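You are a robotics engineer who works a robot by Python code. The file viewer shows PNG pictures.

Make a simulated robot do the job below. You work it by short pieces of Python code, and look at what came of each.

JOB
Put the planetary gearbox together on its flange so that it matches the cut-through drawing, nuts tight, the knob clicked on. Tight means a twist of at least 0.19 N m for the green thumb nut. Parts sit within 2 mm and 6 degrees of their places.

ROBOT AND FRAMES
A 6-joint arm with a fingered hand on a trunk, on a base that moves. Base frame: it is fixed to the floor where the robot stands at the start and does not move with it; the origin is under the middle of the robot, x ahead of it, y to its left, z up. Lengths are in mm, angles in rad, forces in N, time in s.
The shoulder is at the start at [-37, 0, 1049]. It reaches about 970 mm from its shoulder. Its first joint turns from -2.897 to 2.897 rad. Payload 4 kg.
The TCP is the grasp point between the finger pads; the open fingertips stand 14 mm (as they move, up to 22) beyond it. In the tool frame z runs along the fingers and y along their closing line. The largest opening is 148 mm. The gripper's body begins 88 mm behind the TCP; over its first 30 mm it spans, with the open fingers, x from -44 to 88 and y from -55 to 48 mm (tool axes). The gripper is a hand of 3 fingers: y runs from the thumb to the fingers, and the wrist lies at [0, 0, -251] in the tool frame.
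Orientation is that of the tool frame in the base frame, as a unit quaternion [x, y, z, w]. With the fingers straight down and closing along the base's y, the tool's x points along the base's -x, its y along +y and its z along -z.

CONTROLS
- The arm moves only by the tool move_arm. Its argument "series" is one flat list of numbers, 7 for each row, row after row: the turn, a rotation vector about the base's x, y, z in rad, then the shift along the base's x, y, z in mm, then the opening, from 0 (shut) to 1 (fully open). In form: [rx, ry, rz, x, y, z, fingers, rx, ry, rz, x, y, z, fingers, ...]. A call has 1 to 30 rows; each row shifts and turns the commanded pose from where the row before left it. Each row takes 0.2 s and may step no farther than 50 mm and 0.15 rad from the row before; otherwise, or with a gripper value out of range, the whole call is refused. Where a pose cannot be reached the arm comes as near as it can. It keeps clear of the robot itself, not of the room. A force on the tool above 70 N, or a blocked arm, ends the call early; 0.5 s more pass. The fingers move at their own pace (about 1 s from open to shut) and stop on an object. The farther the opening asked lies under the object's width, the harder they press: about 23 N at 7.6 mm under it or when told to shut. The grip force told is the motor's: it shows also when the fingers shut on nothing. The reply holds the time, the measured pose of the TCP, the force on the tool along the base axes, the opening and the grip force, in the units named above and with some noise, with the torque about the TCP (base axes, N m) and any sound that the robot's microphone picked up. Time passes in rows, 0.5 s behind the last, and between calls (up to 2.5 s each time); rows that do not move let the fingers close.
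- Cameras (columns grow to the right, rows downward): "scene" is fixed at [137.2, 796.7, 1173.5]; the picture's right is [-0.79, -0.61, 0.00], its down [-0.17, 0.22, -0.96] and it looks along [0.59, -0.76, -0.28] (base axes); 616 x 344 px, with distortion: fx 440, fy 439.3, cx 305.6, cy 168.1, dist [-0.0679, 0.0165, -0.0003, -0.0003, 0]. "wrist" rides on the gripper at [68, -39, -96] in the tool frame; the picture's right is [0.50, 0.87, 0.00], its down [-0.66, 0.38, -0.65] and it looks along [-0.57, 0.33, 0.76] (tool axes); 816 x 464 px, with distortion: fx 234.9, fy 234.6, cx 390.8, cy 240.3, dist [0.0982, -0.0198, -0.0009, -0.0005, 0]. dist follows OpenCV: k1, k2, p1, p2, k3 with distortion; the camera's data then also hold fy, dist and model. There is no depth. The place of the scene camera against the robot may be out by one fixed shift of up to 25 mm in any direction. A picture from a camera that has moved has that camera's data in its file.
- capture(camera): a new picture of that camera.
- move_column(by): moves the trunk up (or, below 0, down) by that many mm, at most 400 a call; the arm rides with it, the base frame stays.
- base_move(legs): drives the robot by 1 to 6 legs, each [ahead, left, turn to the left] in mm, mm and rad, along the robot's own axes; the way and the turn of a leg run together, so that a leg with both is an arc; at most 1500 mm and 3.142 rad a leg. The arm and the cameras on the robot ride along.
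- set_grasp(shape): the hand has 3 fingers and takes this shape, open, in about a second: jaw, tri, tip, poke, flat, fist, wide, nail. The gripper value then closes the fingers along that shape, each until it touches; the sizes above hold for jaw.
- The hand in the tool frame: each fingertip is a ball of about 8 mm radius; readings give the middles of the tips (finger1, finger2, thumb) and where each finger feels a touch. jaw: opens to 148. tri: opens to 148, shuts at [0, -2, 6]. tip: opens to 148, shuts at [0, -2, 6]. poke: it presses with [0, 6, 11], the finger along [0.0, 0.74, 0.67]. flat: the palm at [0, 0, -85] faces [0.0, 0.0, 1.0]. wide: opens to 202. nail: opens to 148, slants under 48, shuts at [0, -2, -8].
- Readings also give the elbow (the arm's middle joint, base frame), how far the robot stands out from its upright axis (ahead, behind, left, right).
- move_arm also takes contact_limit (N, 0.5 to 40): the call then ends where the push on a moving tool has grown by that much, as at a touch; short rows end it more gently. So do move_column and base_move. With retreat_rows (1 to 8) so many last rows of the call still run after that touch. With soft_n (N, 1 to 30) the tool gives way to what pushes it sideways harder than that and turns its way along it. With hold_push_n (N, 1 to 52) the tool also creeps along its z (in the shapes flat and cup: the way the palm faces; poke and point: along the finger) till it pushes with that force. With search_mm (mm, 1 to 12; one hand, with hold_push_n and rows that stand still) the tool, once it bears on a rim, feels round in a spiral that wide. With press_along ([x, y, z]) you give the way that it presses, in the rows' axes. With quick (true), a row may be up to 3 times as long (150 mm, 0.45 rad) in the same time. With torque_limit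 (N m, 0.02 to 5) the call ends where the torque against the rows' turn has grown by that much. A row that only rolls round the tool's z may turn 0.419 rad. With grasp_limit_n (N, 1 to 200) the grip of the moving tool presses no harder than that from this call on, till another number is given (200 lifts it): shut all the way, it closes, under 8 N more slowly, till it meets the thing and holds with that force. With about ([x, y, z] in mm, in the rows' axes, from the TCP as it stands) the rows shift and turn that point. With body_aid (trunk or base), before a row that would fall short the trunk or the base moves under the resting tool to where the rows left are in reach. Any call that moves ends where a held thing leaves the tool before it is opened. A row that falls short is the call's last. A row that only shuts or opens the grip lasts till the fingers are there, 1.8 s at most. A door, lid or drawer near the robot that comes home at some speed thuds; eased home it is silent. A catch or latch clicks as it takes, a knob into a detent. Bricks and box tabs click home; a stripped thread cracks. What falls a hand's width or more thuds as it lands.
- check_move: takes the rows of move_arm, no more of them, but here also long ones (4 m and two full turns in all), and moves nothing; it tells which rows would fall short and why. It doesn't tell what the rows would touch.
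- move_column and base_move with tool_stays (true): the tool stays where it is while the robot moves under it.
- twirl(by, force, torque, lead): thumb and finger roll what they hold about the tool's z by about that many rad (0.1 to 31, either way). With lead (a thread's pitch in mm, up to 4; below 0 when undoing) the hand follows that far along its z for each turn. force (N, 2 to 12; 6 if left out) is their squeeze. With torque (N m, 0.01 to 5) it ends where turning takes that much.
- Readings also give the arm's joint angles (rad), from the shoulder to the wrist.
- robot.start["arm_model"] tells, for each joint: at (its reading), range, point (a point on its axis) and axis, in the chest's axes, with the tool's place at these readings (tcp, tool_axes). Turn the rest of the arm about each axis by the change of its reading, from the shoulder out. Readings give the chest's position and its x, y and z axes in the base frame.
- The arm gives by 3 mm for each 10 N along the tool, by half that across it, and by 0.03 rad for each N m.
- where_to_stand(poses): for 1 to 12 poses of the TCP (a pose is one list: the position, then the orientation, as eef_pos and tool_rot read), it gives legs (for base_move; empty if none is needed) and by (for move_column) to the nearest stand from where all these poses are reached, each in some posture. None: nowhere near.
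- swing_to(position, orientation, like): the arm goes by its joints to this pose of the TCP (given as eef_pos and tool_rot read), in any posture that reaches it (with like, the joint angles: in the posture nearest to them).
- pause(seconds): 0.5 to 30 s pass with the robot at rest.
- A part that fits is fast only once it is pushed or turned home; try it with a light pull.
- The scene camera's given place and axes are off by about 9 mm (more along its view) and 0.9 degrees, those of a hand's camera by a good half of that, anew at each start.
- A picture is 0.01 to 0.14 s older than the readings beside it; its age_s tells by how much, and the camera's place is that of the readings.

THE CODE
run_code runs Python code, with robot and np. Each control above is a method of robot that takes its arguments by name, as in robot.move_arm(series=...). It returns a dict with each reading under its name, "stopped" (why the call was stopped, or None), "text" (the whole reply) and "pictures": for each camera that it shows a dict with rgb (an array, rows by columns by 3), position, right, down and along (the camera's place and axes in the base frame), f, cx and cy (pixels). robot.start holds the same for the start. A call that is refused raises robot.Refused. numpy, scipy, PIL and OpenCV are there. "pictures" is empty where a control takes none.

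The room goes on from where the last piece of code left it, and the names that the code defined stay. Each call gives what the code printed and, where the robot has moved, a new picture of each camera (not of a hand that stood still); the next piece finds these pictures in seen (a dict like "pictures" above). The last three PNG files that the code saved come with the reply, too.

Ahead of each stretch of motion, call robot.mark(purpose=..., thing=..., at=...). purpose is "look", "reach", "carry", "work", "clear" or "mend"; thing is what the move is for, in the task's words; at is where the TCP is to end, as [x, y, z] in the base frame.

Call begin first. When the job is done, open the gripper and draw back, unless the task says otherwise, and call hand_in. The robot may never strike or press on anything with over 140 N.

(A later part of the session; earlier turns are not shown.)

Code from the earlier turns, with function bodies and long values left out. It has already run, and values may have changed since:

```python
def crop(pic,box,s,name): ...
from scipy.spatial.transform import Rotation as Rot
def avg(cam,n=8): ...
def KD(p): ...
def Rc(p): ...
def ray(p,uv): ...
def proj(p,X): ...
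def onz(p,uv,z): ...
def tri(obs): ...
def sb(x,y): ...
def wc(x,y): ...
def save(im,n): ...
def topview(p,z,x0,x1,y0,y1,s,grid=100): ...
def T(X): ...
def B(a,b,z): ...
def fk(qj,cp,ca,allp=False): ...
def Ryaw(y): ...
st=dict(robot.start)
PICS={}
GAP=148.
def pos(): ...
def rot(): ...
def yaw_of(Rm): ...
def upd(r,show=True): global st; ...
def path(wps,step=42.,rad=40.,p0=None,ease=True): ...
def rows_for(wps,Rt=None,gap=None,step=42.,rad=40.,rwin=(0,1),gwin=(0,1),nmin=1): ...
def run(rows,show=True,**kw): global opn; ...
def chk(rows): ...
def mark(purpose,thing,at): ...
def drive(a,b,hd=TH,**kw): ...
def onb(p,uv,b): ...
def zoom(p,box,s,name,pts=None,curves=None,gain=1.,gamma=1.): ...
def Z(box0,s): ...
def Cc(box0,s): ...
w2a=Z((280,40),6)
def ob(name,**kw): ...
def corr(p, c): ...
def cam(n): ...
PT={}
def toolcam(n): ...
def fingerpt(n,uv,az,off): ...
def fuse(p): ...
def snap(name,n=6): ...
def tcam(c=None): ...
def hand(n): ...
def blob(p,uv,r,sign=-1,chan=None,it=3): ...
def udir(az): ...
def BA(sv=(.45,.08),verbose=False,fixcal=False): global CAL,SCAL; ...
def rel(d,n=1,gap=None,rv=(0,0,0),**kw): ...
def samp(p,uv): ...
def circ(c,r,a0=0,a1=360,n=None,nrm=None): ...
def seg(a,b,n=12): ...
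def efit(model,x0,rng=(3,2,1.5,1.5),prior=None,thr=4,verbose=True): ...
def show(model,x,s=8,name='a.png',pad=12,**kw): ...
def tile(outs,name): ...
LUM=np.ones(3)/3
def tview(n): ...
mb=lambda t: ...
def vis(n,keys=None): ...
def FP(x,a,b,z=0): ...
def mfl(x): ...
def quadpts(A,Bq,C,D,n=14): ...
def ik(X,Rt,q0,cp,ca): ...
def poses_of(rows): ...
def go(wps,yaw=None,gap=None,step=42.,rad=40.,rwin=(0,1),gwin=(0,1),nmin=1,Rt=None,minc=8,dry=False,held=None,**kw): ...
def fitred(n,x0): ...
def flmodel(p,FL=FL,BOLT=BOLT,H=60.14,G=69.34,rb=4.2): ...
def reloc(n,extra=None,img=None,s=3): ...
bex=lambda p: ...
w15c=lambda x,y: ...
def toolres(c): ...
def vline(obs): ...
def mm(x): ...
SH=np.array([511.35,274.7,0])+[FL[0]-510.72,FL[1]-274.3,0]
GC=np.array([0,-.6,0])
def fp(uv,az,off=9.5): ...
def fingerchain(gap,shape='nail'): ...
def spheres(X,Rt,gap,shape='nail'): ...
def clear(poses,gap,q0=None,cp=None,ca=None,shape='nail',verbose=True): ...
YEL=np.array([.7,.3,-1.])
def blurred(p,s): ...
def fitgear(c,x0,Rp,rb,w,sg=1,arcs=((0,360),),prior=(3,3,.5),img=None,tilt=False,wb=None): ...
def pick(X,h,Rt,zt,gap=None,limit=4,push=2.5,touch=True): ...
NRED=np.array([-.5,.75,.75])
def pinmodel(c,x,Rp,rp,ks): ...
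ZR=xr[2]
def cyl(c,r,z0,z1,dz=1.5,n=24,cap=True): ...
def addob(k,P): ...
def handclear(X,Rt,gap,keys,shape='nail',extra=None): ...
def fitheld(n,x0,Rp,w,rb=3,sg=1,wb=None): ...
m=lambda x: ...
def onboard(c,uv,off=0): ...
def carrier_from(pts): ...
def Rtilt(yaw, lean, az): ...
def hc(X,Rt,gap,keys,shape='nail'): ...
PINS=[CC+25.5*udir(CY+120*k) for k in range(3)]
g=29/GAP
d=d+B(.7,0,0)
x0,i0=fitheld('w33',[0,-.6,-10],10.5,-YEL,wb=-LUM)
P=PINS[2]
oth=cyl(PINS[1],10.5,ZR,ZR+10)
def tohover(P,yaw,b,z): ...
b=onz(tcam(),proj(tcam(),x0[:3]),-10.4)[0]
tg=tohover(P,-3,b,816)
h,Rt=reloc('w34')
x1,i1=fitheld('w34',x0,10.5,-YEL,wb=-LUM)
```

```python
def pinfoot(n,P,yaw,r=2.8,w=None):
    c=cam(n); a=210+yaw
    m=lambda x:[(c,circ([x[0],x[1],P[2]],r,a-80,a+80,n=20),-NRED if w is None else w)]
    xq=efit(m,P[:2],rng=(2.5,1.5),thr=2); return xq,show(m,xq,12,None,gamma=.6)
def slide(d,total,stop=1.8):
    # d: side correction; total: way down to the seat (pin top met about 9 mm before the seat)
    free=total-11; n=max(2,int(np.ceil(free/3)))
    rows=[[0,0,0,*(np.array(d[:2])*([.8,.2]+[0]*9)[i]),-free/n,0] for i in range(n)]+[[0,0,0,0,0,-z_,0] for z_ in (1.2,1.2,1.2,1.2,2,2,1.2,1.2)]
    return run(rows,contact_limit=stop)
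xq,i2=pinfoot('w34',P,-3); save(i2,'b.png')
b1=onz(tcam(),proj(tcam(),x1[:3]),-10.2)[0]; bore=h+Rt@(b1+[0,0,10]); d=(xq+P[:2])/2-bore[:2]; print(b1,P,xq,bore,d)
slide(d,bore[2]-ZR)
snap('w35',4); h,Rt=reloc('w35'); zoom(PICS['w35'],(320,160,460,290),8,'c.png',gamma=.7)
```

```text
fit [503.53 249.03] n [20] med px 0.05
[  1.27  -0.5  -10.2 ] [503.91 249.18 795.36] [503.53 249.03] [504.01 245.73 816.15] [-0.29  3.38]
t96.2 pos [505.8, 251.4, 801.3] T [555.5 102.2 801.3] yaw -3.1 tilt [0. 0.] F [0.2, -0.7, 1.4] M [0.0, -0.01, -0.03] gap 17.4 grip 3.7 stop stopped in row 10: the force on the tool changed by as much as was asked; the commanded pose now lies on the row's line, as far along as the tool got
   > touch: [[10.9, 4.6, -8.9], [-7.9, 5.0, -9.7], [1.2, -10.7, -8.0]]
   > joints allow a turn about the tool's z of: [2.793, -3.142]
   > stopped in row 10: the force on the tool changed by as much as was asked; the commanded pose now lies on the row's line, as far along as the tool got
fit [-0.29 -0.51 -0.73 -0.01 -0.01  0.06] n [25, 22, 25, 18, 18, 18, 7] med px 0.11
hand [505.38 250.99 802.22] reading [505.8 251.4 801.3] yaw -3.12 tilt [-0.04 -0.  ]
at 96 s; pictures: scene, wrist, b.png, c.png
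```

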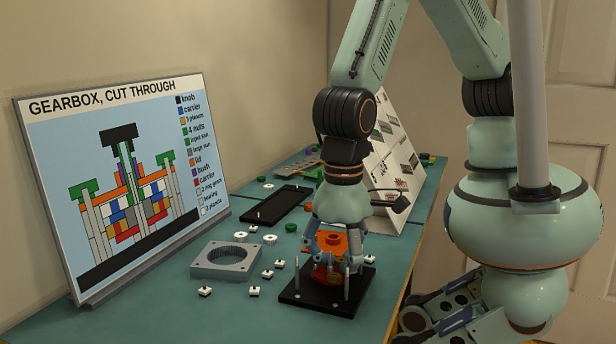

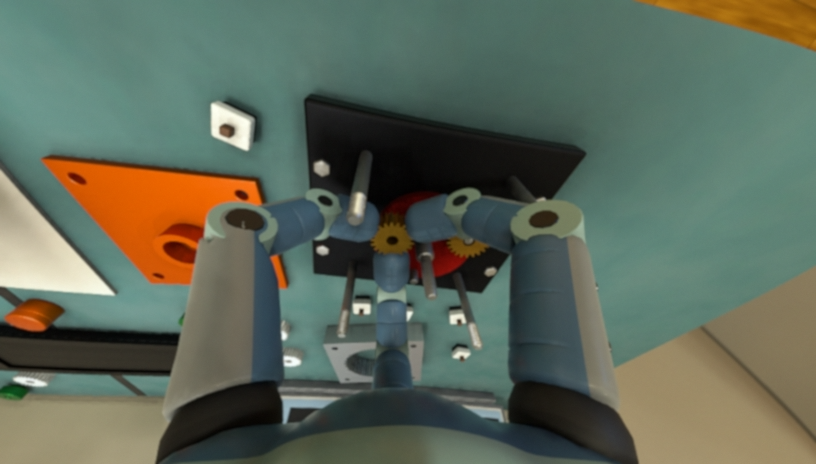

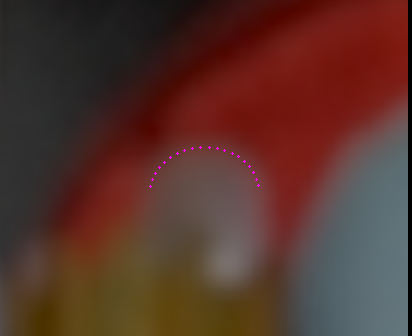

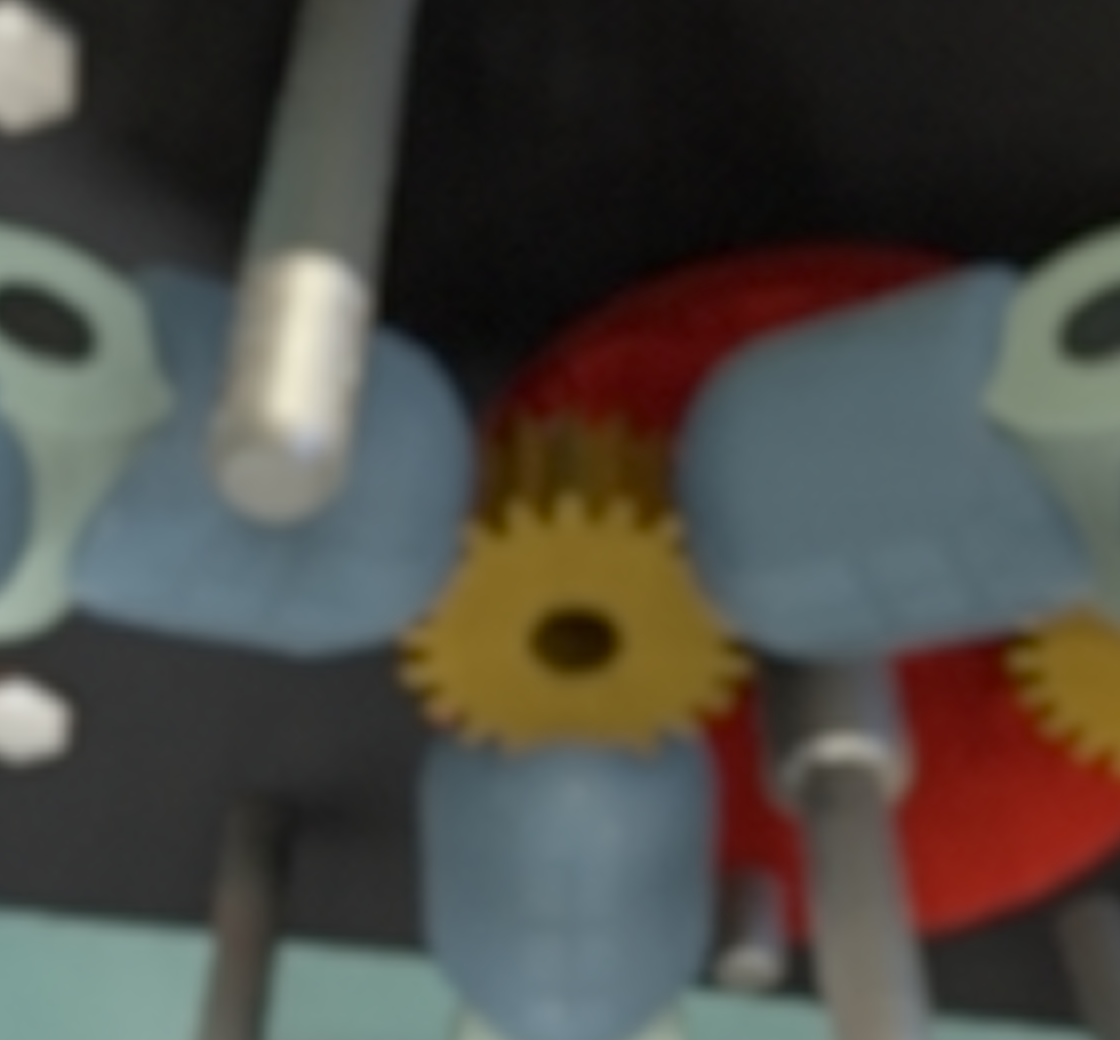

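```python
mark('carry','brass planet',P)
run([[0,0,0,-.15,-.6,2,0],[0,0,0,-.15,-.7,1.5,0]])
snap('w35',4); h,Rt=reloc('w35'); x1,i1=fitheld('w35',x1,10.5,-YEL,wb=-LUM)
b1=onz(tcam(),proj(tcam(),x1[:3]),-10.2)[0]; bore=h+Rt@(b1+[0,0,10]); d=(xq+P[:2])/2-bore[:2]; print(b1,bore,d)
zoom(PICS['w35'],(320,160,460,290),8,'c.png',gamma=.7,pts=proj(cam('w35'),[p+[0,0,z] for p in PINS for z in (0,9)]))
```

```text
t97.0 pos [503.8, 250.3, 805.2] T [553.3 101.7 805.2] yaw -3.1 tilt [0. 0.] F [0.4, -1.0, -0.2] M [-0.01, 0.04, -0.01] gap 17.1 grip 4.2 stop None
   > touch: [[9.3, 3.9, -8.3], [-7.6, 5.2, -9.3], [1.7, -10.9, -7.3]]
   > joints allow a turn about the tool's z of: [2.793, -3.142]
fit [-0.87  0.34  0.01 -0.01 -0.04  0.05] n [25, 23, 25, 18, 18, 18, 7] med px 0.10
hand [504.89 249.6  805.42] reading [503.8 250.3 805.2] yaw -3.13 tilt [-0.02 -0.04]
fit [-0.11 -0.11 -8.57] n [8, 8, 8, 40] med px 0.15
[  1.11  -0.83 -10.2 ] [503.74 248.83 805.62] [-0.02  0.27]
at 97 s; pictures: scene, wrist, c.png
```

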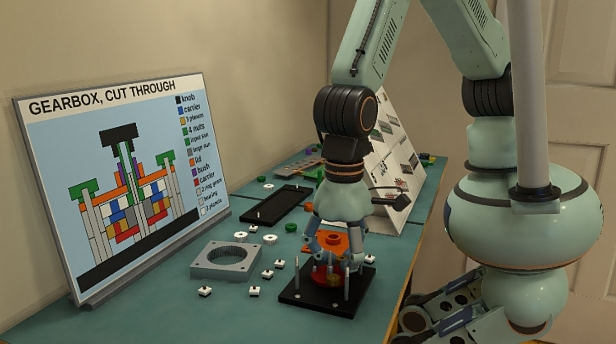

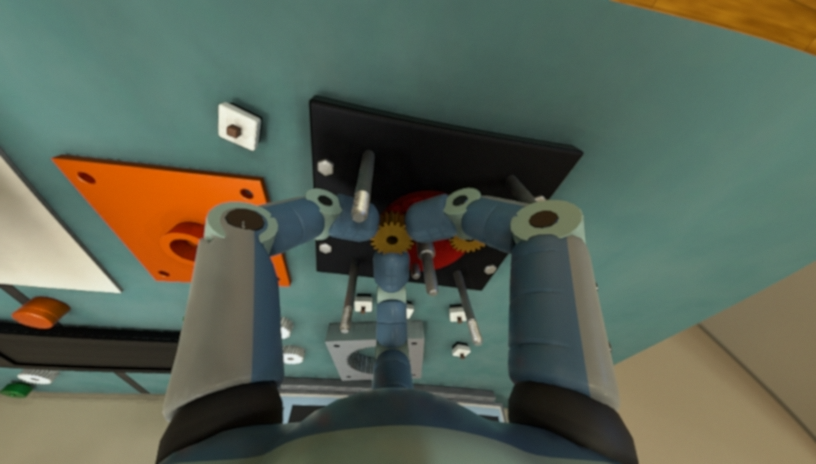

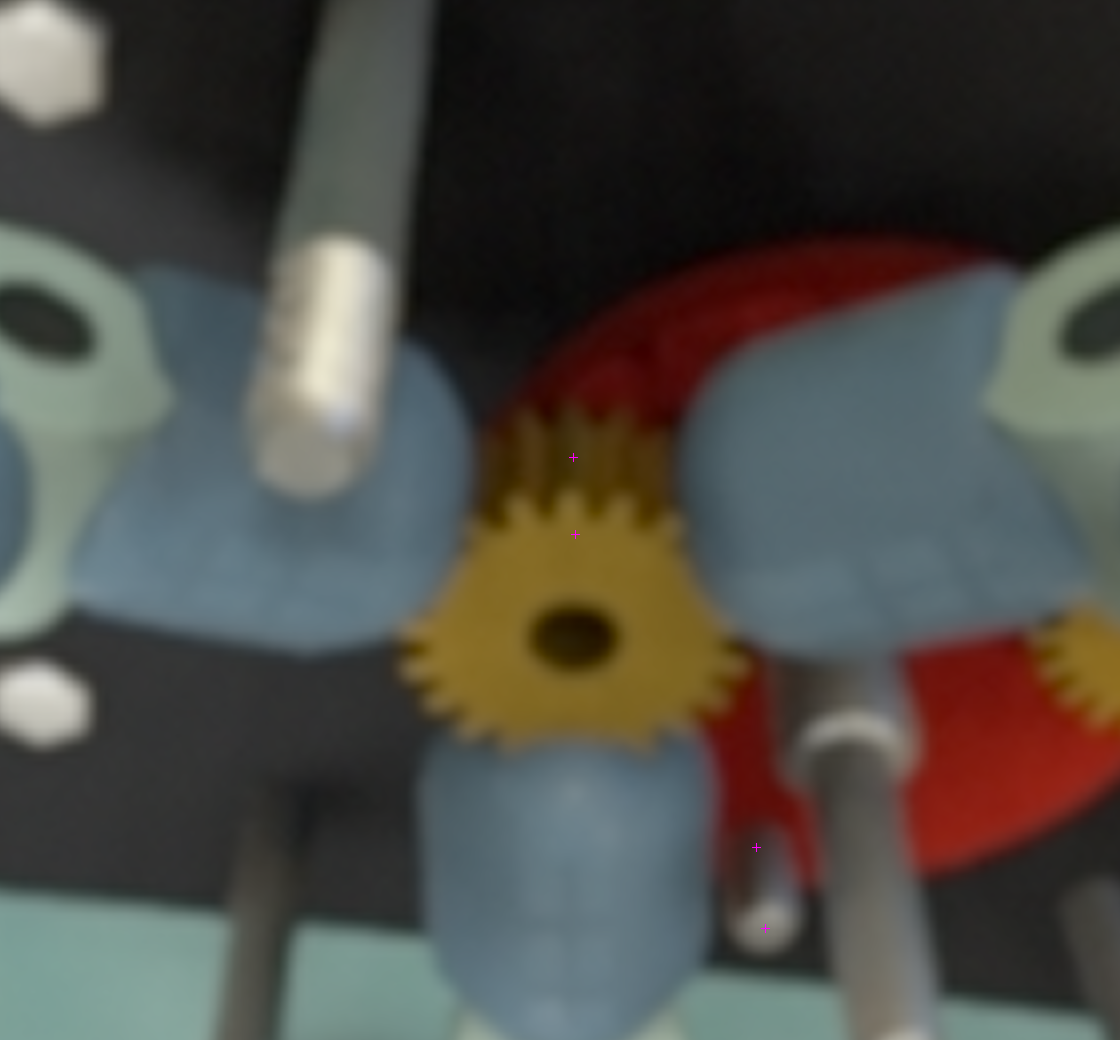

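```python
run([[0,0,0,0,.1,-1.2,0]]+[[0,0,0,0,0,-z_,0] for z_ in (1.2,1.2,1.2,2,2,1.2,1)],contact_limit=1.8)
snap('w36',4); h,Rt=reloc('w36'); zoom(PICS['w36'],(320,160,460,290),7,'c.png',gamma=.7)
```

```text
t98.7 pos [503.4, 251.1, 794.2] T [553.1 102.6 794.2] yaw -3.1 tilt [0. 0.] F [-0.4, 0.1, 0.5] M [-0.02, 0.0, 0.02] gap 17.0 grip 4.3 stop None
   > touch: [[10.0, 5.5, -7.8], [-8.0, 5.4, -8.4], [0.1, -9.5, -8.2]]
   > joints allow a turn about the tool's z of: [2.793, -3.142]
fit [-1.08  0.06 -0.3  -0.   -0.03 -0.02] n [26, 19, 29, 18, 18, 18, 0] med px 0.11
hand [504.49 250.15 795.07] reading [503.4 251.1 794.2] yaw -3.17 tilt [-0.02 -0.03]
at 99 s; pictures: scene, wrist, c.png
```

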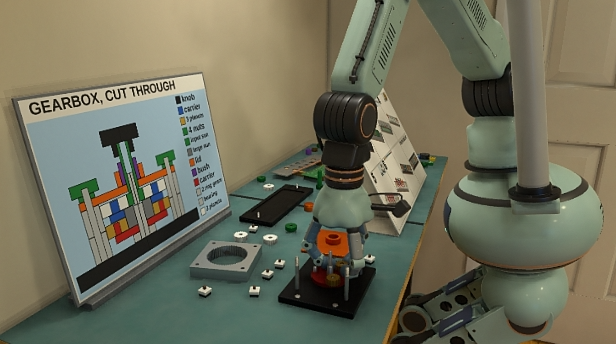

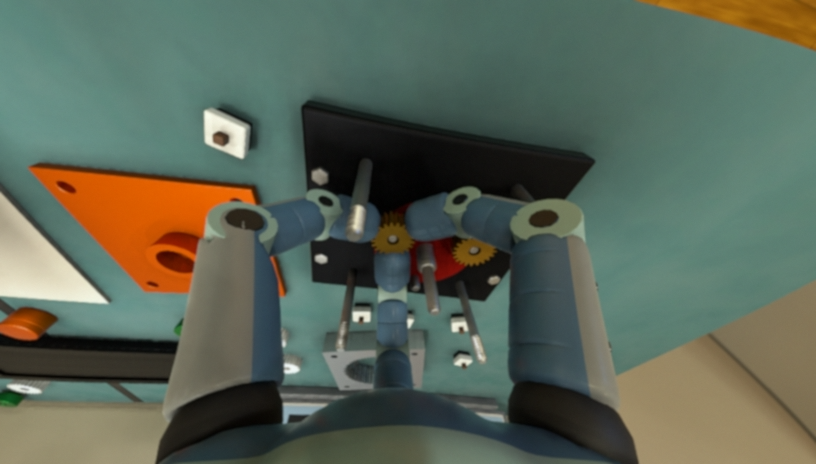

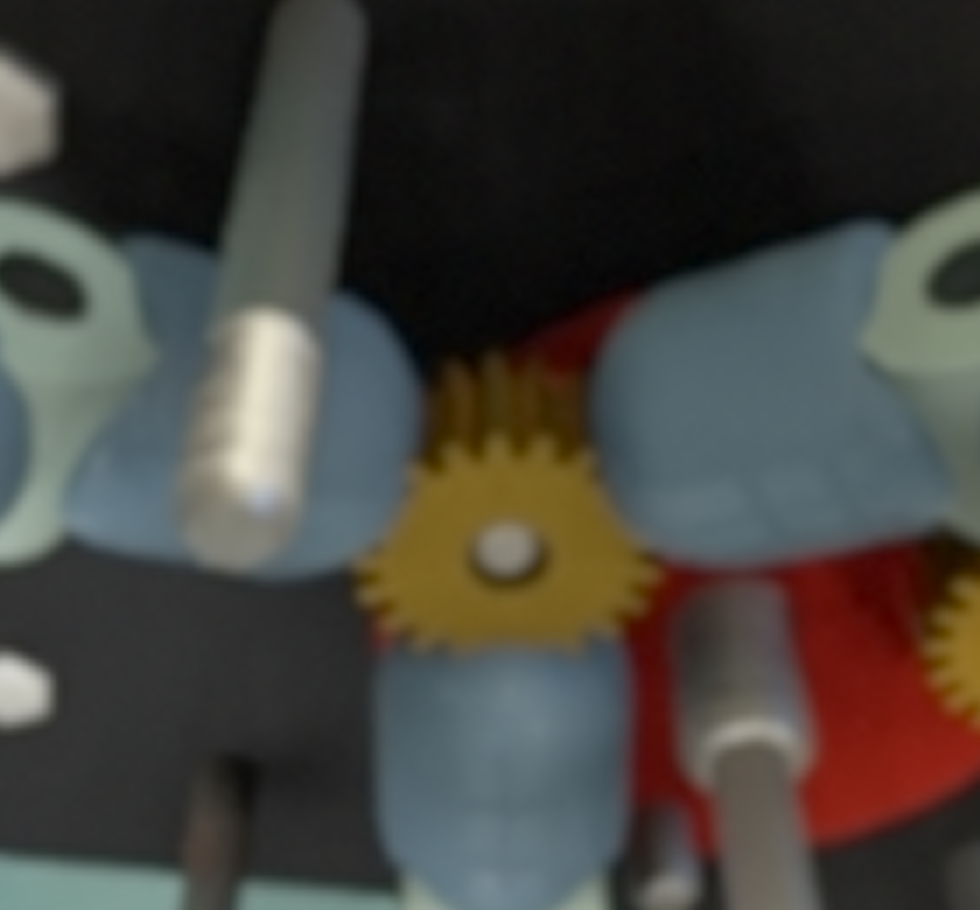

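```python
mark('clear','brass planet',pos()+[0,0,50])
run([[0,0,0,0,0,.5,27/GAP],[0,0,0,0,0,2,27/GAP]]+[[0,0,0,0,0,z_,27/GAP] for z_ in (8,15,17,12)])
snap('w37'); h,Rt=reloc('w37')
def ringmodel(c,x,H,hs=39.9,rh=3.3,Rb=None,sides=(0,1,2,3),holes=(0,1,2,3),wl=LUM,span=.9):
    o=[]
    for k in sides:
        u=udir(x[3]+90*k); v=udir(x[3]+90*k+90); o.append((c,seg(x[:3]+H*u-span*H*v,x[:3]+H*u+span*H*v,24),None if wl is None else -wl))
    for k in holes: o.append((c,circ(x[:3]+hs*2**.5*udir(x[3]+45+90*k),rh,n=16),LUM))
    return o
c=cam('w24'); R1=np.mean([PT['r1h%d'%i] for i in (1,2,3,4)],0)
m=lambda x:ringmodel(c,x,x[4],x[5],x[6])
xr1=efit(m,[*R1,29.3,50,40,3.3],prior=[3,3,.2,3,3,1,1],thr=8); i1=show(m,xr1,5,None)
v=['w2','w15','w16','w19']; cs=[cam(n) for n in v]
X=onz(cs[0],[w2a(383,1117),w2a(586,1104),w2a(608,1254),w2a(421,1266)],790); print(T(X))
def m(x): return ringmodel(cs[0],x,xr1[4],xr1[5],xr1[6],sides=(0,1,3))+ringmodel(cs[1],x,xr1[4],xr1[5],xr1[6],sides=(0,),holes=(0,1))+ringmodel(cs[3],x,xr1[4],xr1[5],xr1[6],sides=(0,3))
xr2=efit(m,[*X.mean(0),18],thr=8); print(T(xr2[:3])); tile([i1,show(m,xr2,5,None,gamma=.8)],'a.png')
zoom(PICS['w37'],(300,130,480,260),6,'c.png',gamma=.7,pts=proj(cam('w37'),[p+[0,0,9] for p in PINS]))
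```

```text
t101.0 pos [505.4, 250.9, 848.5] T [555.  101.9 848.5] yaw -3.1 tilt [0. 0.] F [0.3, 0.5, 0.7] M [0.0, 0.01, 0.01] gap 26.5 grip 0.0 stop None
   > joints allow a turn about the tool's z of: [2.793, -2.967]
fit [-0.4  -0.65 -0.51  0.   -0.02  0.02] n [26, 18, 30, 0, 18, 7, 10] med px 0.10
hand [504.41 250.3  849.37] reading [505.4 250.9 848.5] yaw -3.11 tilt [0.02 0.05]
fit [692.8  327.94 790.61  29.2   50.05  39.8    2.81] n [21, 24, 24, 16, 16, 16, 16, 0] med px 0.09
[[ 770.3 -732.7  790. ]
 [ 764.5 -653.2  790. ]
 [ 844.5 -647.2  790. ]
 [ 850.6 -727.5  790. ]]
fit [ 964.06 -440.95  792.79   20.14] n [24, 24, 24, 12, 16, 16, 9, 0, 0, 4, 24, 24, 10, 16, 16, 10] med px 0.11
[ 805.2 -689.6  792.8]
at 101 s; pictures: scene, wrist, c.png
```

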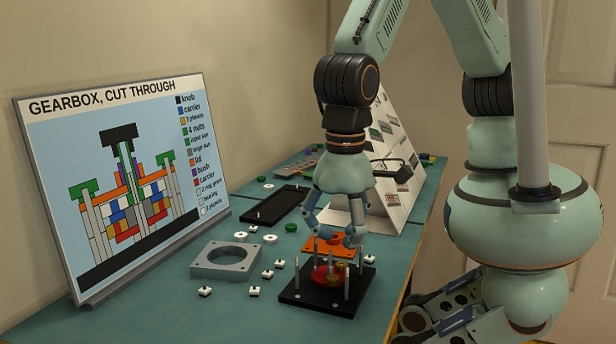

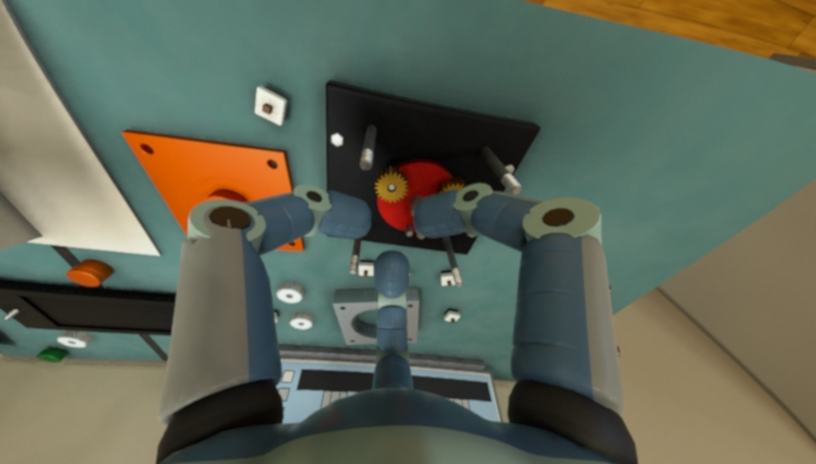

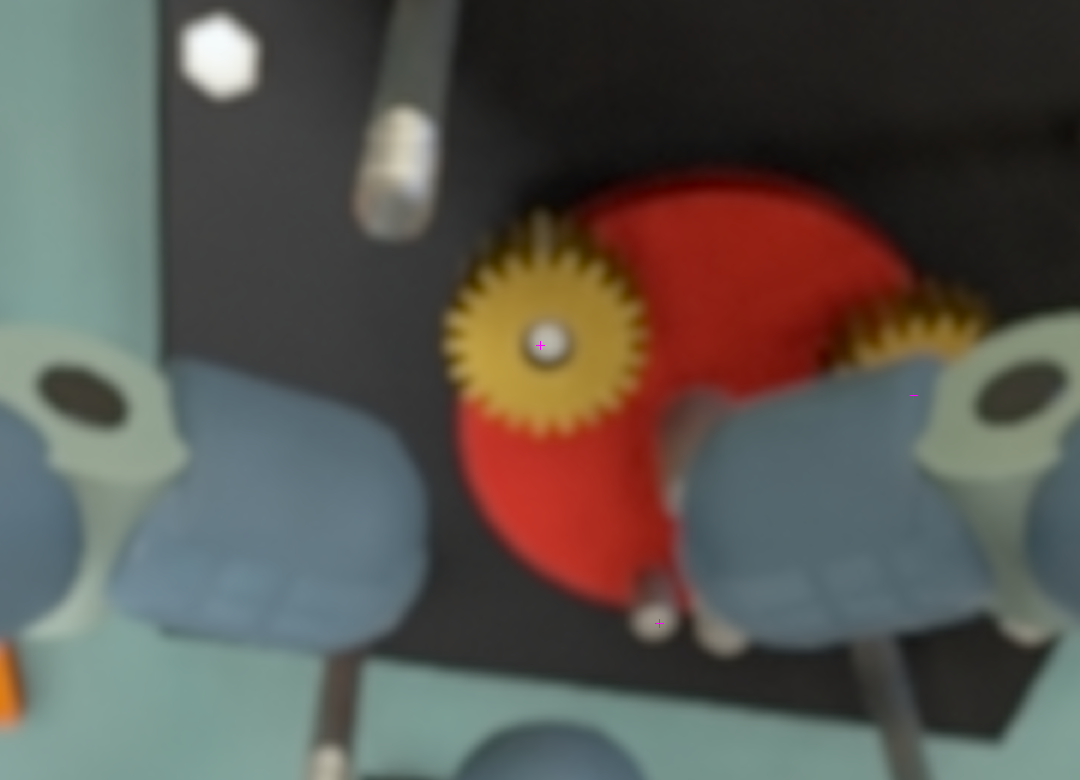

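```python
R2=xr2[:3].copy(); R2[:2]=B(806.5,-690,0)[:2]
addob('sunI',cyl(PT['sunI'],10,770,820))
mark('reach','ring gear',[R2[0],R2[1],788])
wp=[pos()+[0,0,35],B(700,70,895),B(800,-60,900),B(800,-560,900),[R2[0],R2[1],880],[R2[0],R2[1],828]]
go(wp,yaw=20,gap=130,rad=60,rwin=(.1,.7),gwin=(.55,.85),step=48)
snap('w38'); c=cam('w38')
m=lambda x:ringmodel(c,x,50.05,39.8,2.85)
xr2=efit(m,[R2[0],R2[1],790.6,20.1],rng=(5,3,2,1.5),thr=8); show(m,xr2,4,'a.png',gamma=.8); h,Rt=hand('w38'); print(h,yaw_of(Rt),xr2[:3]-h)
```

```text
ik err 0.0 q [ 0.66  0.67  0.    1.48  0.15  0.86 -2.39] {'card': (40.9, 'cam', 7), 'drawing': (45.2, 'finger', 8), 'studs': (30.3, 'finger', 0), 'shaft': (31.5, 'finger', 0)}
t106.2 pos [964.3, -440.8, 828.5] T [ 805.4 -689.5  828.5] yaw 19.8 tilt [-0.04  0.23] F [-0.6, -0.3, 0.5] M [0.01, 0.01, 0.0] gap 130.2 grip 0.0 stop None
   > joints allow a turn about the tool's z of: [5.411, -0.524]
fit [ 966.32 -440.3   789.08   20.09] n [24, 24, 24, 24, 16, 16, 16, 16] med px 0.10
[ 964.   -440.82  828.48] 19.904397317619722 [  2.31   0.52 -39.39]
at 106 s; pictures: scene, wrist, a.png
```

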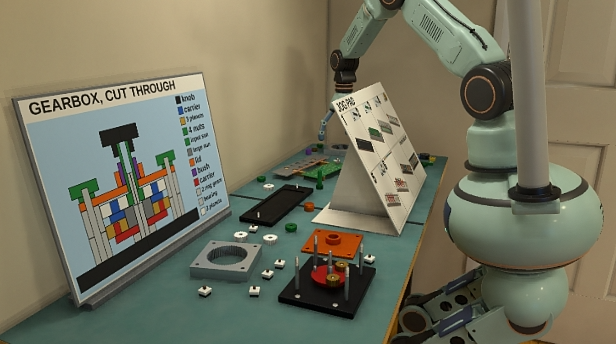

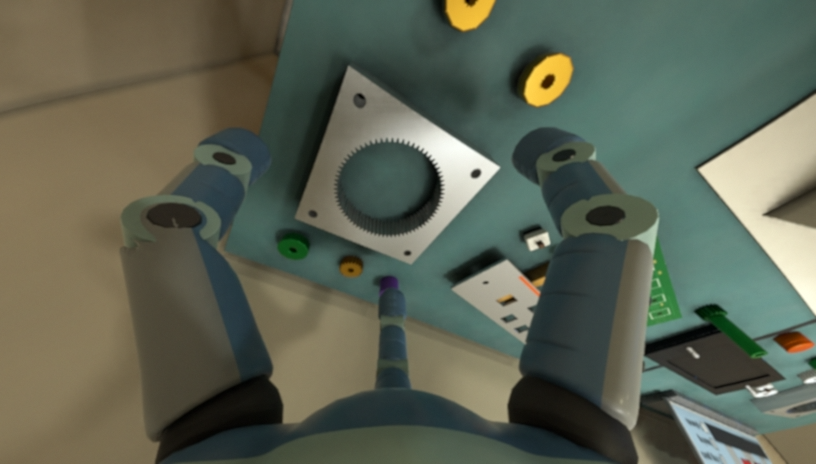

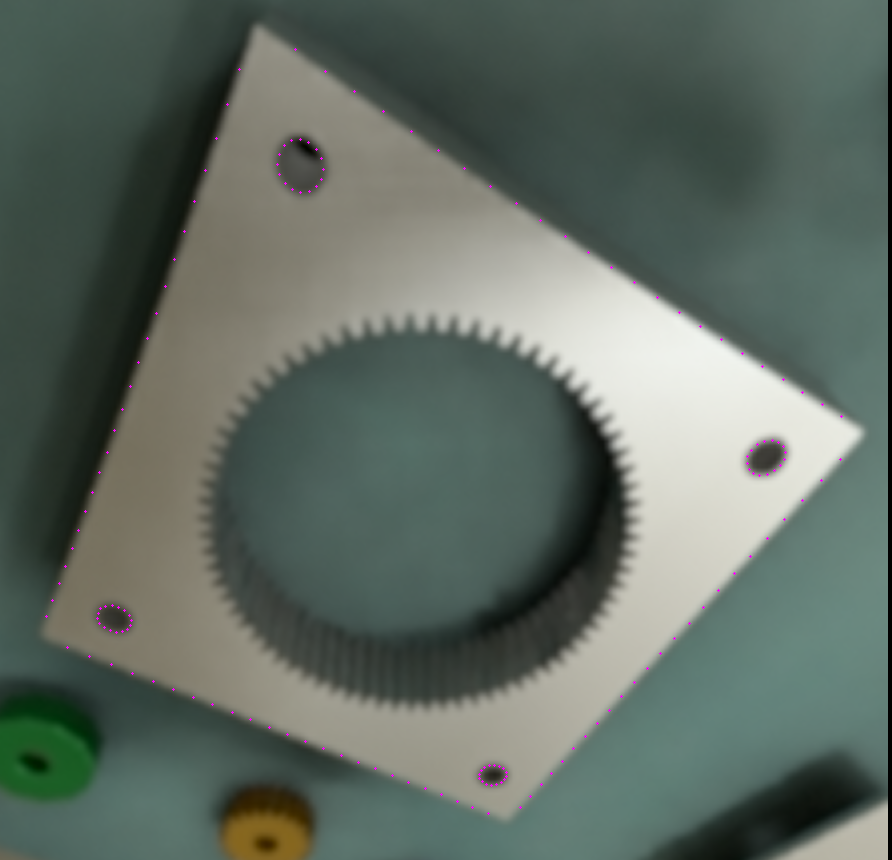

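```python
w38=PICS['w38']
ob('br3',w38=blob(w38,(350.8,269),2.5)); ob('nutD',w38=blob(w38,(293,249),3)); 
pick(xr2[:3]+Rt@GC,h,Rt,788.3,limit=15,touch=False)
print(st['text'])
snap('w39',4); t=tview('w39')
def fitring(n,x0,img=None,H=50.05,sides=(0,1,2,3),s=4):
    t=tview(n)
    def m(x):
        Rm=Rot.from_rotvec([-x[5],x[4],0]).as_matrix(); o=[]
        for p,(P,Tn),w in ringmodel(t,np.array([0,0,0,x[3]]),H,39.8,2.85,sides=sides):
            o.append((p,(P@Rm.T+x[:3],Tn@Rm.T),None if w is None else -w))
        return o
    x=efit(m,x0,rng=(5,3,2,1.5),thr=8); return x,show(m,x,s,img,gamma=.8)
y0,_=fitring('w39',[0,0,-1,0,0,0],'a.png')
```

```text
correct [2.31 0.52] down -40.17956474704283
t108.3 pos [966.1, -441.9, 789.3] T [ 806.9 -691.1  789.3] yaw 19.8 tilt [-0.04  0.23] F [0.6, -0.5, -0.5] M [0.01, 0.01, -0.03] gap 130.2 grip 0.1 stop None
   > joints allow a turn about the tool's z of: [5.411, -0.524]
t110.2 pos [966.1, -441.6, 789.6] T [ 807.  -690.8  789.6] yaw 19.8 tilt [0.09 0.13] F [-1.6, 1.5, 0.6] M [-0.03, -0.04, 0.03] gap 108.6 grip 15.4 stop None
   > mean force: [-0.15, 0.38, 0.06]
   > touch: [[50.0, 29.3, 5.9], [-50.6, 27.7, 6.2], [0.3, -53.0, 6.7]]
   > joints allow a turn about the tool's z of: [5.411, -0.524]
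[[55.4, 28.9, 6.1], [-55.3, 28.5, 6.8], [0.0, -57.8, 7.1]]
time: 110.2
eef_pos: [966.1, -441.6, 789.6]
tool_rot: [-0.172, 0.985, 0.001, 0.001]
contact_force: [-1.6, 1.5, 0.6]
mean force: [-0.15, 0.38, 0.06]
wrist_torque: [-0.03, -0.04, 0.03]
finger_gap: 108.6
grasp_force: 15.4
shape: nail
fingertips: [[55.4, 28.9, 6.1], [-55.3, 28.5, 6.8], [0.0, -57.8, 7.1]]
touch: [[50.0, 29.3, 5.9], [-50.6, 27.7, 6.2], [0.3, -53.0, 6.7]]
joint angles: [0.654, 0.738, 0.0, 1.478, 0.157, 0.787, -2.395]
elbow: [723.7, -322.4, 1256.4]
joints allow a turn about the tool's z of: [5.411, -0.524]
trunk travel left (down, up): [-200.0, 117.0]
robot x, y, heading: [456.6, -222.1, 0.282]
stands out: [501.0, 309.0, 356.0, 433.0]
chest position: [393.3, -240.0, 1053.8]
chest axes: [[0.945, 0.2737, -0.1789], [-0.2782, 0.9605, -0.0001], [0.1718, 0.0499, 0.9839]]
fit [ 0.5  -2.78 -1.41  0.24  0.   -0.  ] n [23, 24, 24, 21, 16, 16, 16, 13] med px 0.10
at 110 s; pictures: scene, wrist, a.png
```

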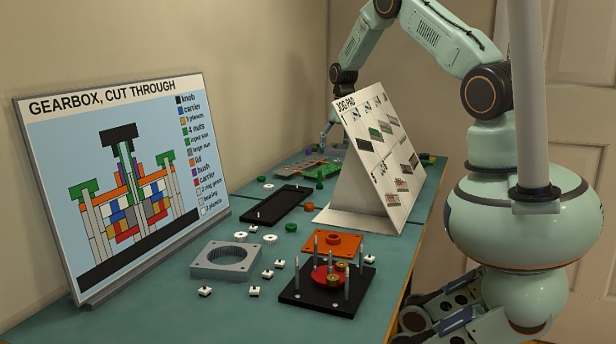

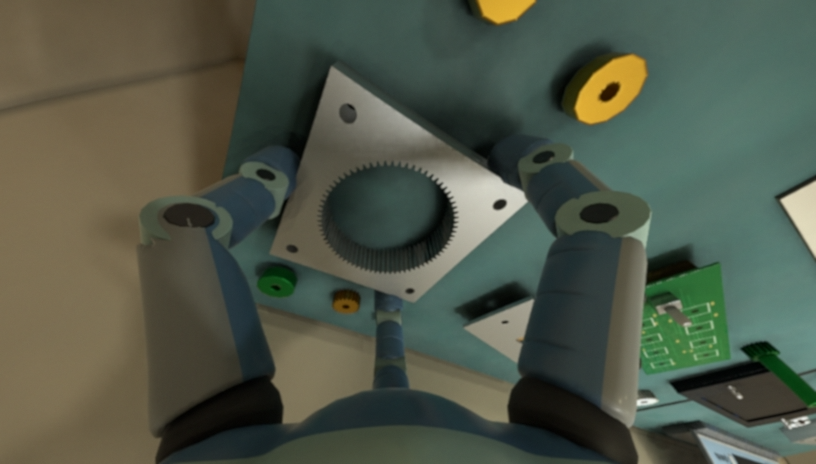

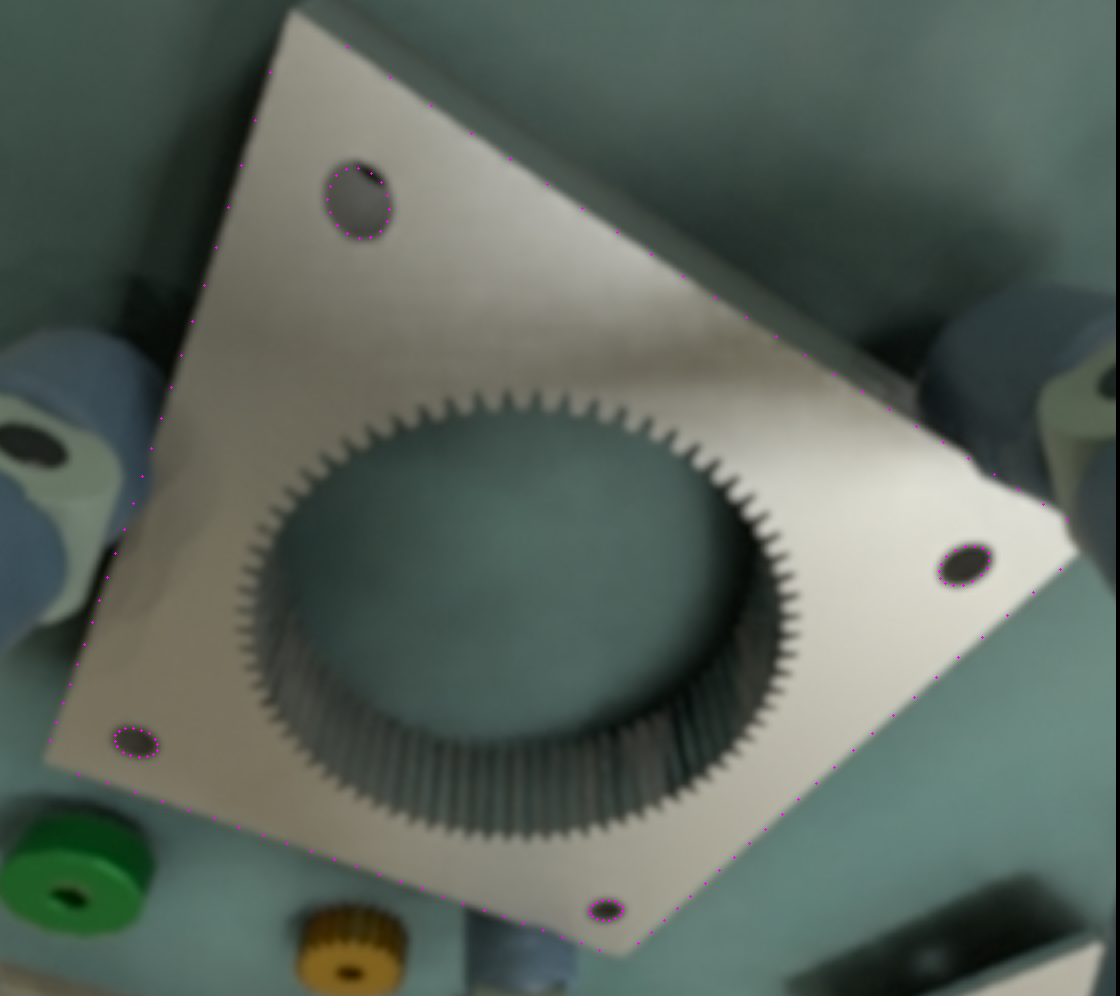

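```python
mark('carry','ring gear',[SH[0],SH[1],802])
run([[0,0,0,0,0,z_,0] for z_ in (3,7,10,10,6)])
print(st['fingertips']); snap('w40',4); y1,_=fitring('w40',y0,'a.png')
```

```text
t111.6 pos [965.7, -439.7, 823.9] T [ 807.1 -688.8  823.9] yaw 19.8 tilt [0.07 0.25] F [0.5, -0.3, -1.7] M [0.03, -0.01, 0.0] gap 108.2 grip 14.7 stop None
   > touch: [[49.4, 28.0, 5.8], [-50.4, 29.1, 5.8], [0.5, -53.0, 7.3]]
   > joints allow a turn about the tool's z of: [5.411, -0.524]
[[55.4, 28.9, 6.1], [-55.7, 28.6, 5.7], [0.0, -57.8, 7.1]]
fit [ 0.45 -2.78 -0.95  0.27  0.    0.  ] n [22, 24, 14, 14, 16, 16, 16, 11] med px 0.10
at 112 s; pictures: scene, wrist, a.png
```

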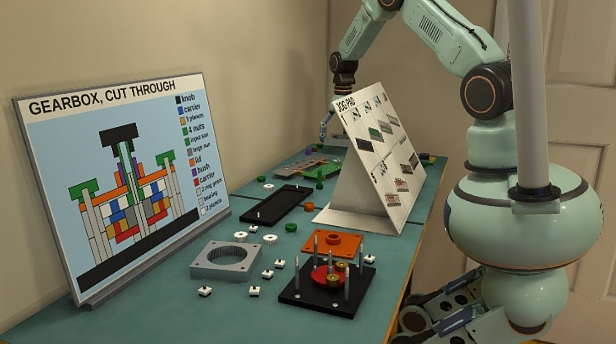

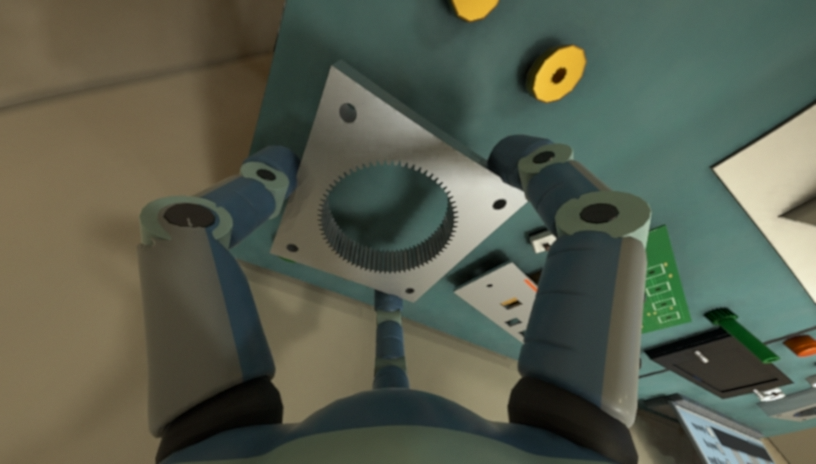

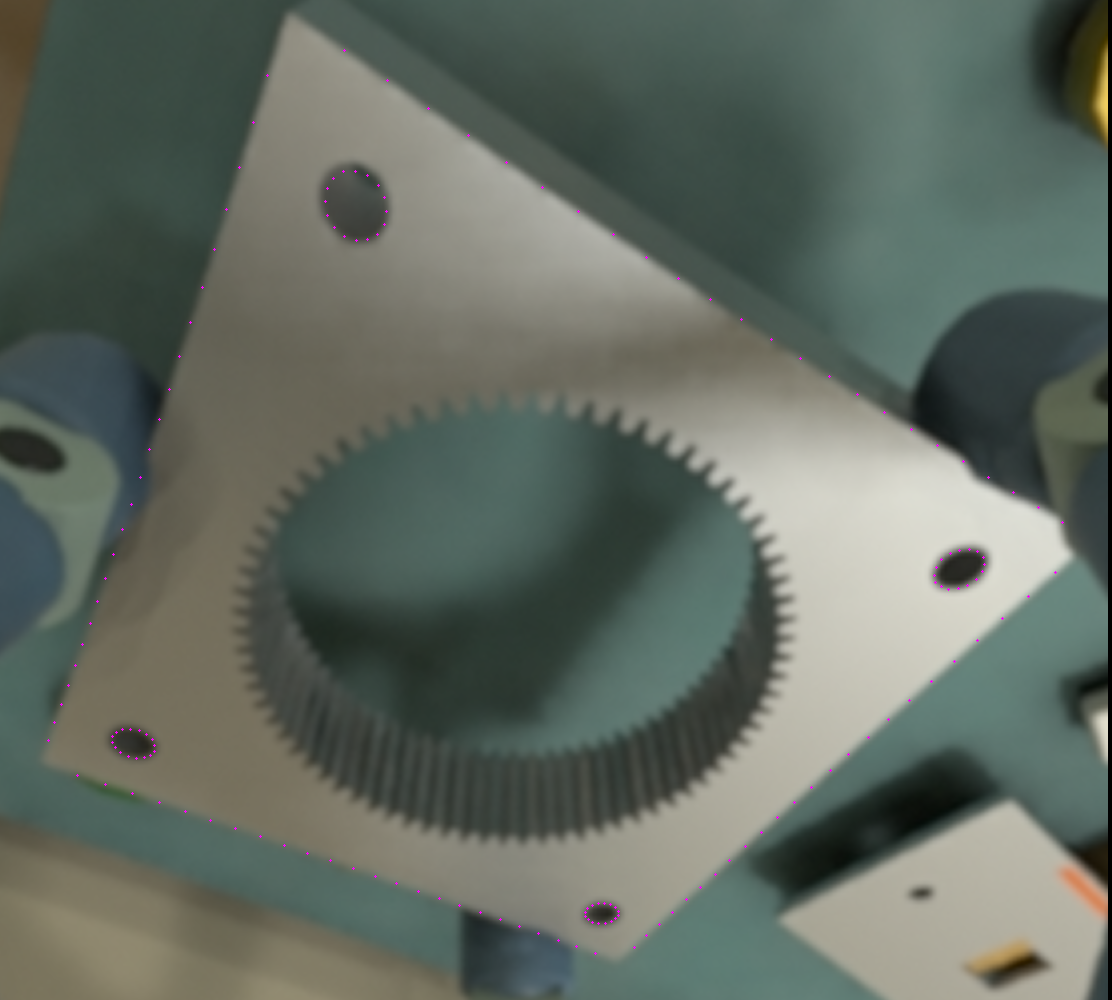

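```python
Rf=Ryaw(16.4); tg=np.array([SH[0],SH[1],866])-Rf@np.array([y1[0],y1[1],0])
go([B(806,-680,880),B(800,-540,905),B(800,-60,905),B(690,90,900),tg+[0,0,24],tg],Rt=Rf,rad=60,step=46,held=112)
snap('w41'); y2,i1=fitring('w41',y1,None,s=3); h,Rt=reloc('w41',None,'b.png'); save(i1,'a.png')
```

```text
ik err 0.0 q [-1.15  0.53  0.    1.75 -0.23  0.8  -0.27] {'card': (42.3, 'cam', 15), 'drawing': (39.0, 'finger', 14), 'studs': (17.1, 'finger', 23), 'shaft': (46.1, 'finger', 20)}
t116.9 pos [508.9, 279.1, 866.2] T [566.1 128.  866.2] yaw 16.4 tilt [0. 0.] F [0.0, -0.2, -2.7] M [-0.01, -0.02, -0.01] gap 107.6 grip 15.0 stop None
   > touch: [[49.5, 30.5, 6.0], [-49.5, 30.2, 5.9], [0.3, -51.6, 8.1]]
   > joints allow a turn about the tool's z of: [3.142, -2.618]
fit [ 0.21 -1.07 -0.75  0.27  0.    0.01] n [20, 6, 15, 22, 16, 16, 16, 15] med px 0.10
fit [-0.5   0.06 -0.41  0.   -0.01  0.01] n [31, 17, 26, 11, 18, 18, 0] med px 0.09
hand [509.29 278.79 867.07] reading [508.9 279.1 866.2] yaw 16.48 tilt [-0.05 -0.04]
at 117 s; pictures: scene, wrist, b.png, a.png
```

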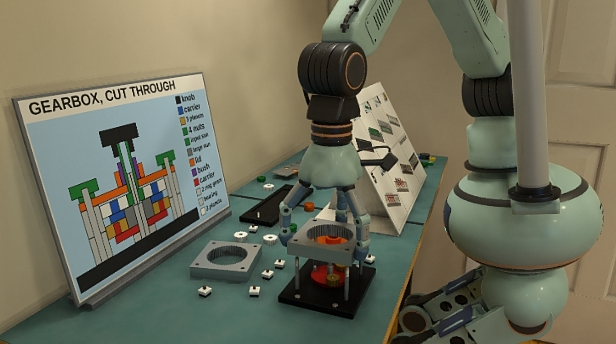

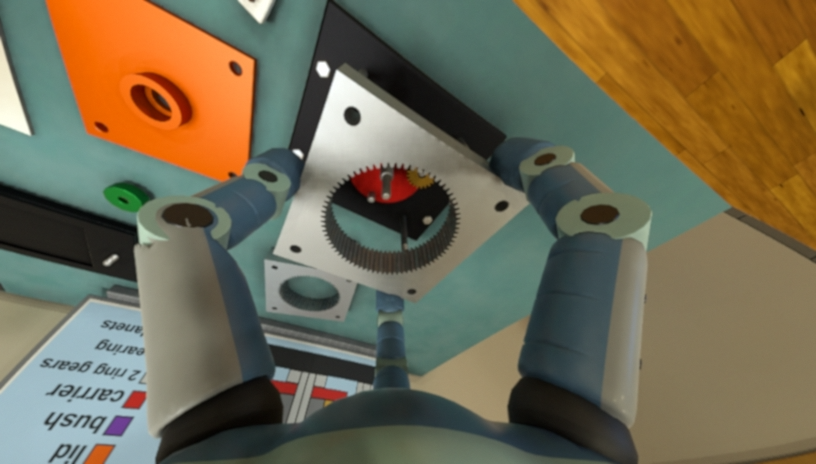

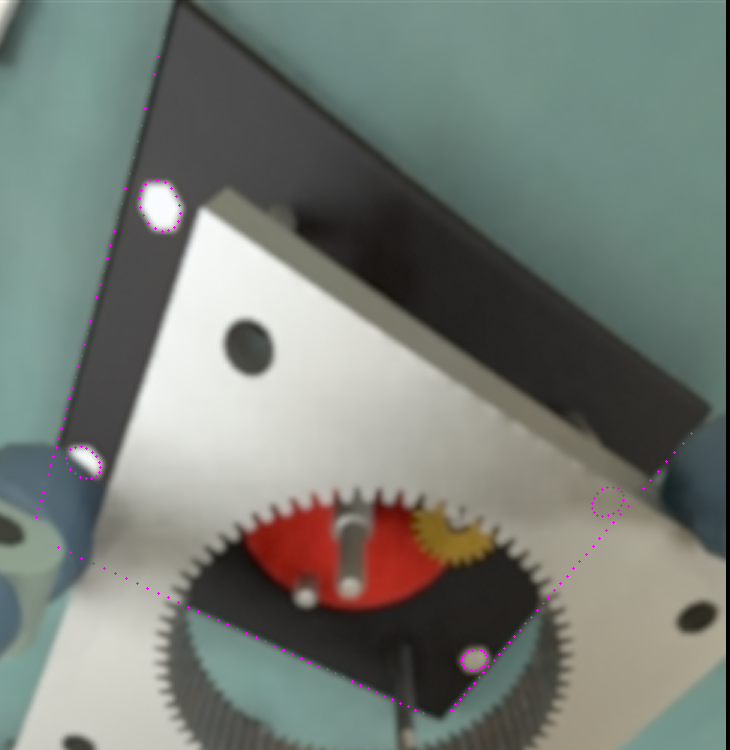

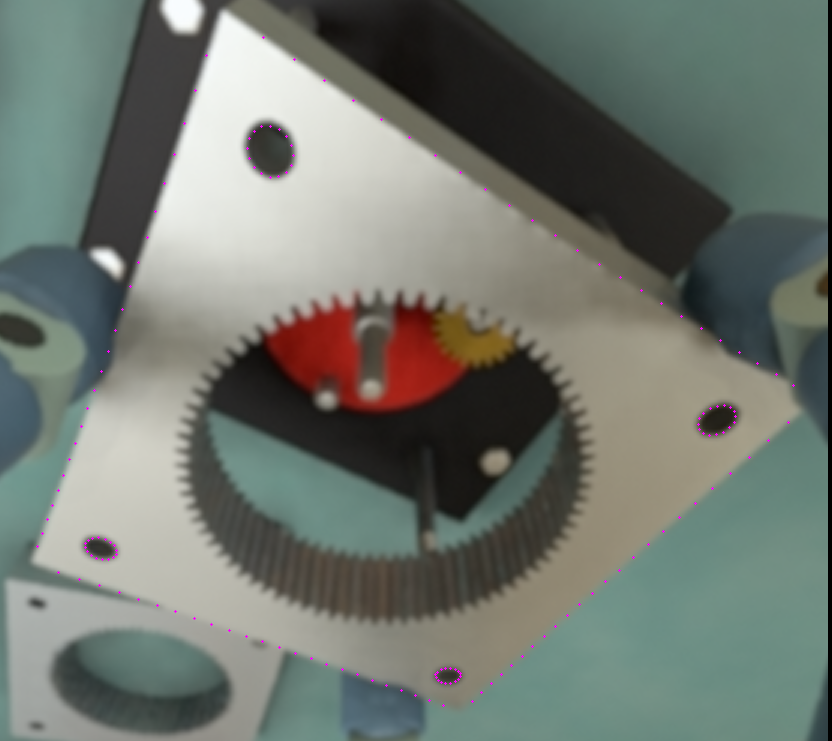

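```python
SC=np.array([509.65,274.2,0]); SY=16.14
def plate_err(y,h,Rt,th):
    Rm=Rot.from_rotvec([-y[5],y[4],0]).as_matrix()@Rot.from_euler('z',y[3],degrees=True).as_matrix()
    Rw=Rt@Rm; top=h+Rt@y[:3]; bot=top+th*Rw[:,2]
    yw=yaw_of(Rw); k=round((yw-SY)/90); rv=Rot.from_matrix(Ryaw(SY+90*k)@Rw.T).as_rotvec()
    # turn about the TCP, then shift
    bot2=h+Rot.from_rotvec(rv).apply(bot-h); d=SC-bot2; d[2]=0
    print('bottom',bot,'err',(bot-SC)[:2],'turn deg',np.degrees(rv),'shift',d[:2]); return bot,rv,d
bot,rv,d=plate_err(y2,h,Rt,20)
dz=840.5-bot[2]
run([[*(rv*.7),*(d*.7)[:2],dz*.4,0],[*(rv*.3),*(d*.3)[:2],dz*.4,0],[0,0,0,0,0,dz*.2,0]])
snap('w42'); y2,i1=fitring('w42',y2,None,s=3); h,Rt=reloc('w42'); bot,rv,d=plate_err(y2,h,Rt,20)
```

```text
bottom [509.31 277.83 847.82] err [-0.34  3.63] turn deg [-0.38 -0.24 -0.07] shift [ 0.26 -3.5 ]
t117.9 pos [510.9, 274.2, 859.0] T [566.7 122.8 859. ] yaw 16.4 tilt [ 0.18 -0.44] F [-0.6, -0.3, -2.7] M [0.0, 0.03, -0.01] gap 107.6 grip 15.0 stop None
   > touch: [[50.1, 29.8, 5.7], [-50.2, 29.5, 6.4], [0.5, -50.9, 6.7]]
   > joints allow a turn about the tool's z of: [3.142, -2.618]
fit [ 0.22 -1.01 -0.71  0.21  0.    0.01] n [20, 5, 19, 21, 16, 16, 16, 15] med px 0.10
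fit [-1.01  0.15 -0.98 -0.01 -0.01  0.  ] n [30, 2, 28, 7, 12, 18, 0] med px 0.10
hand [511.14 273.93 859.2 ] reading [510.9 274.2 859. ] yaw 16.50 tilt [ 0.17 -0.44]
bottom [511.2  272.92 839.91] err [ 1.55 -1.28] turn deg [-0.04 -0.02 -0.15] shift [-1.55  1.29]
at 118 s; pictures: scene, wrist
```

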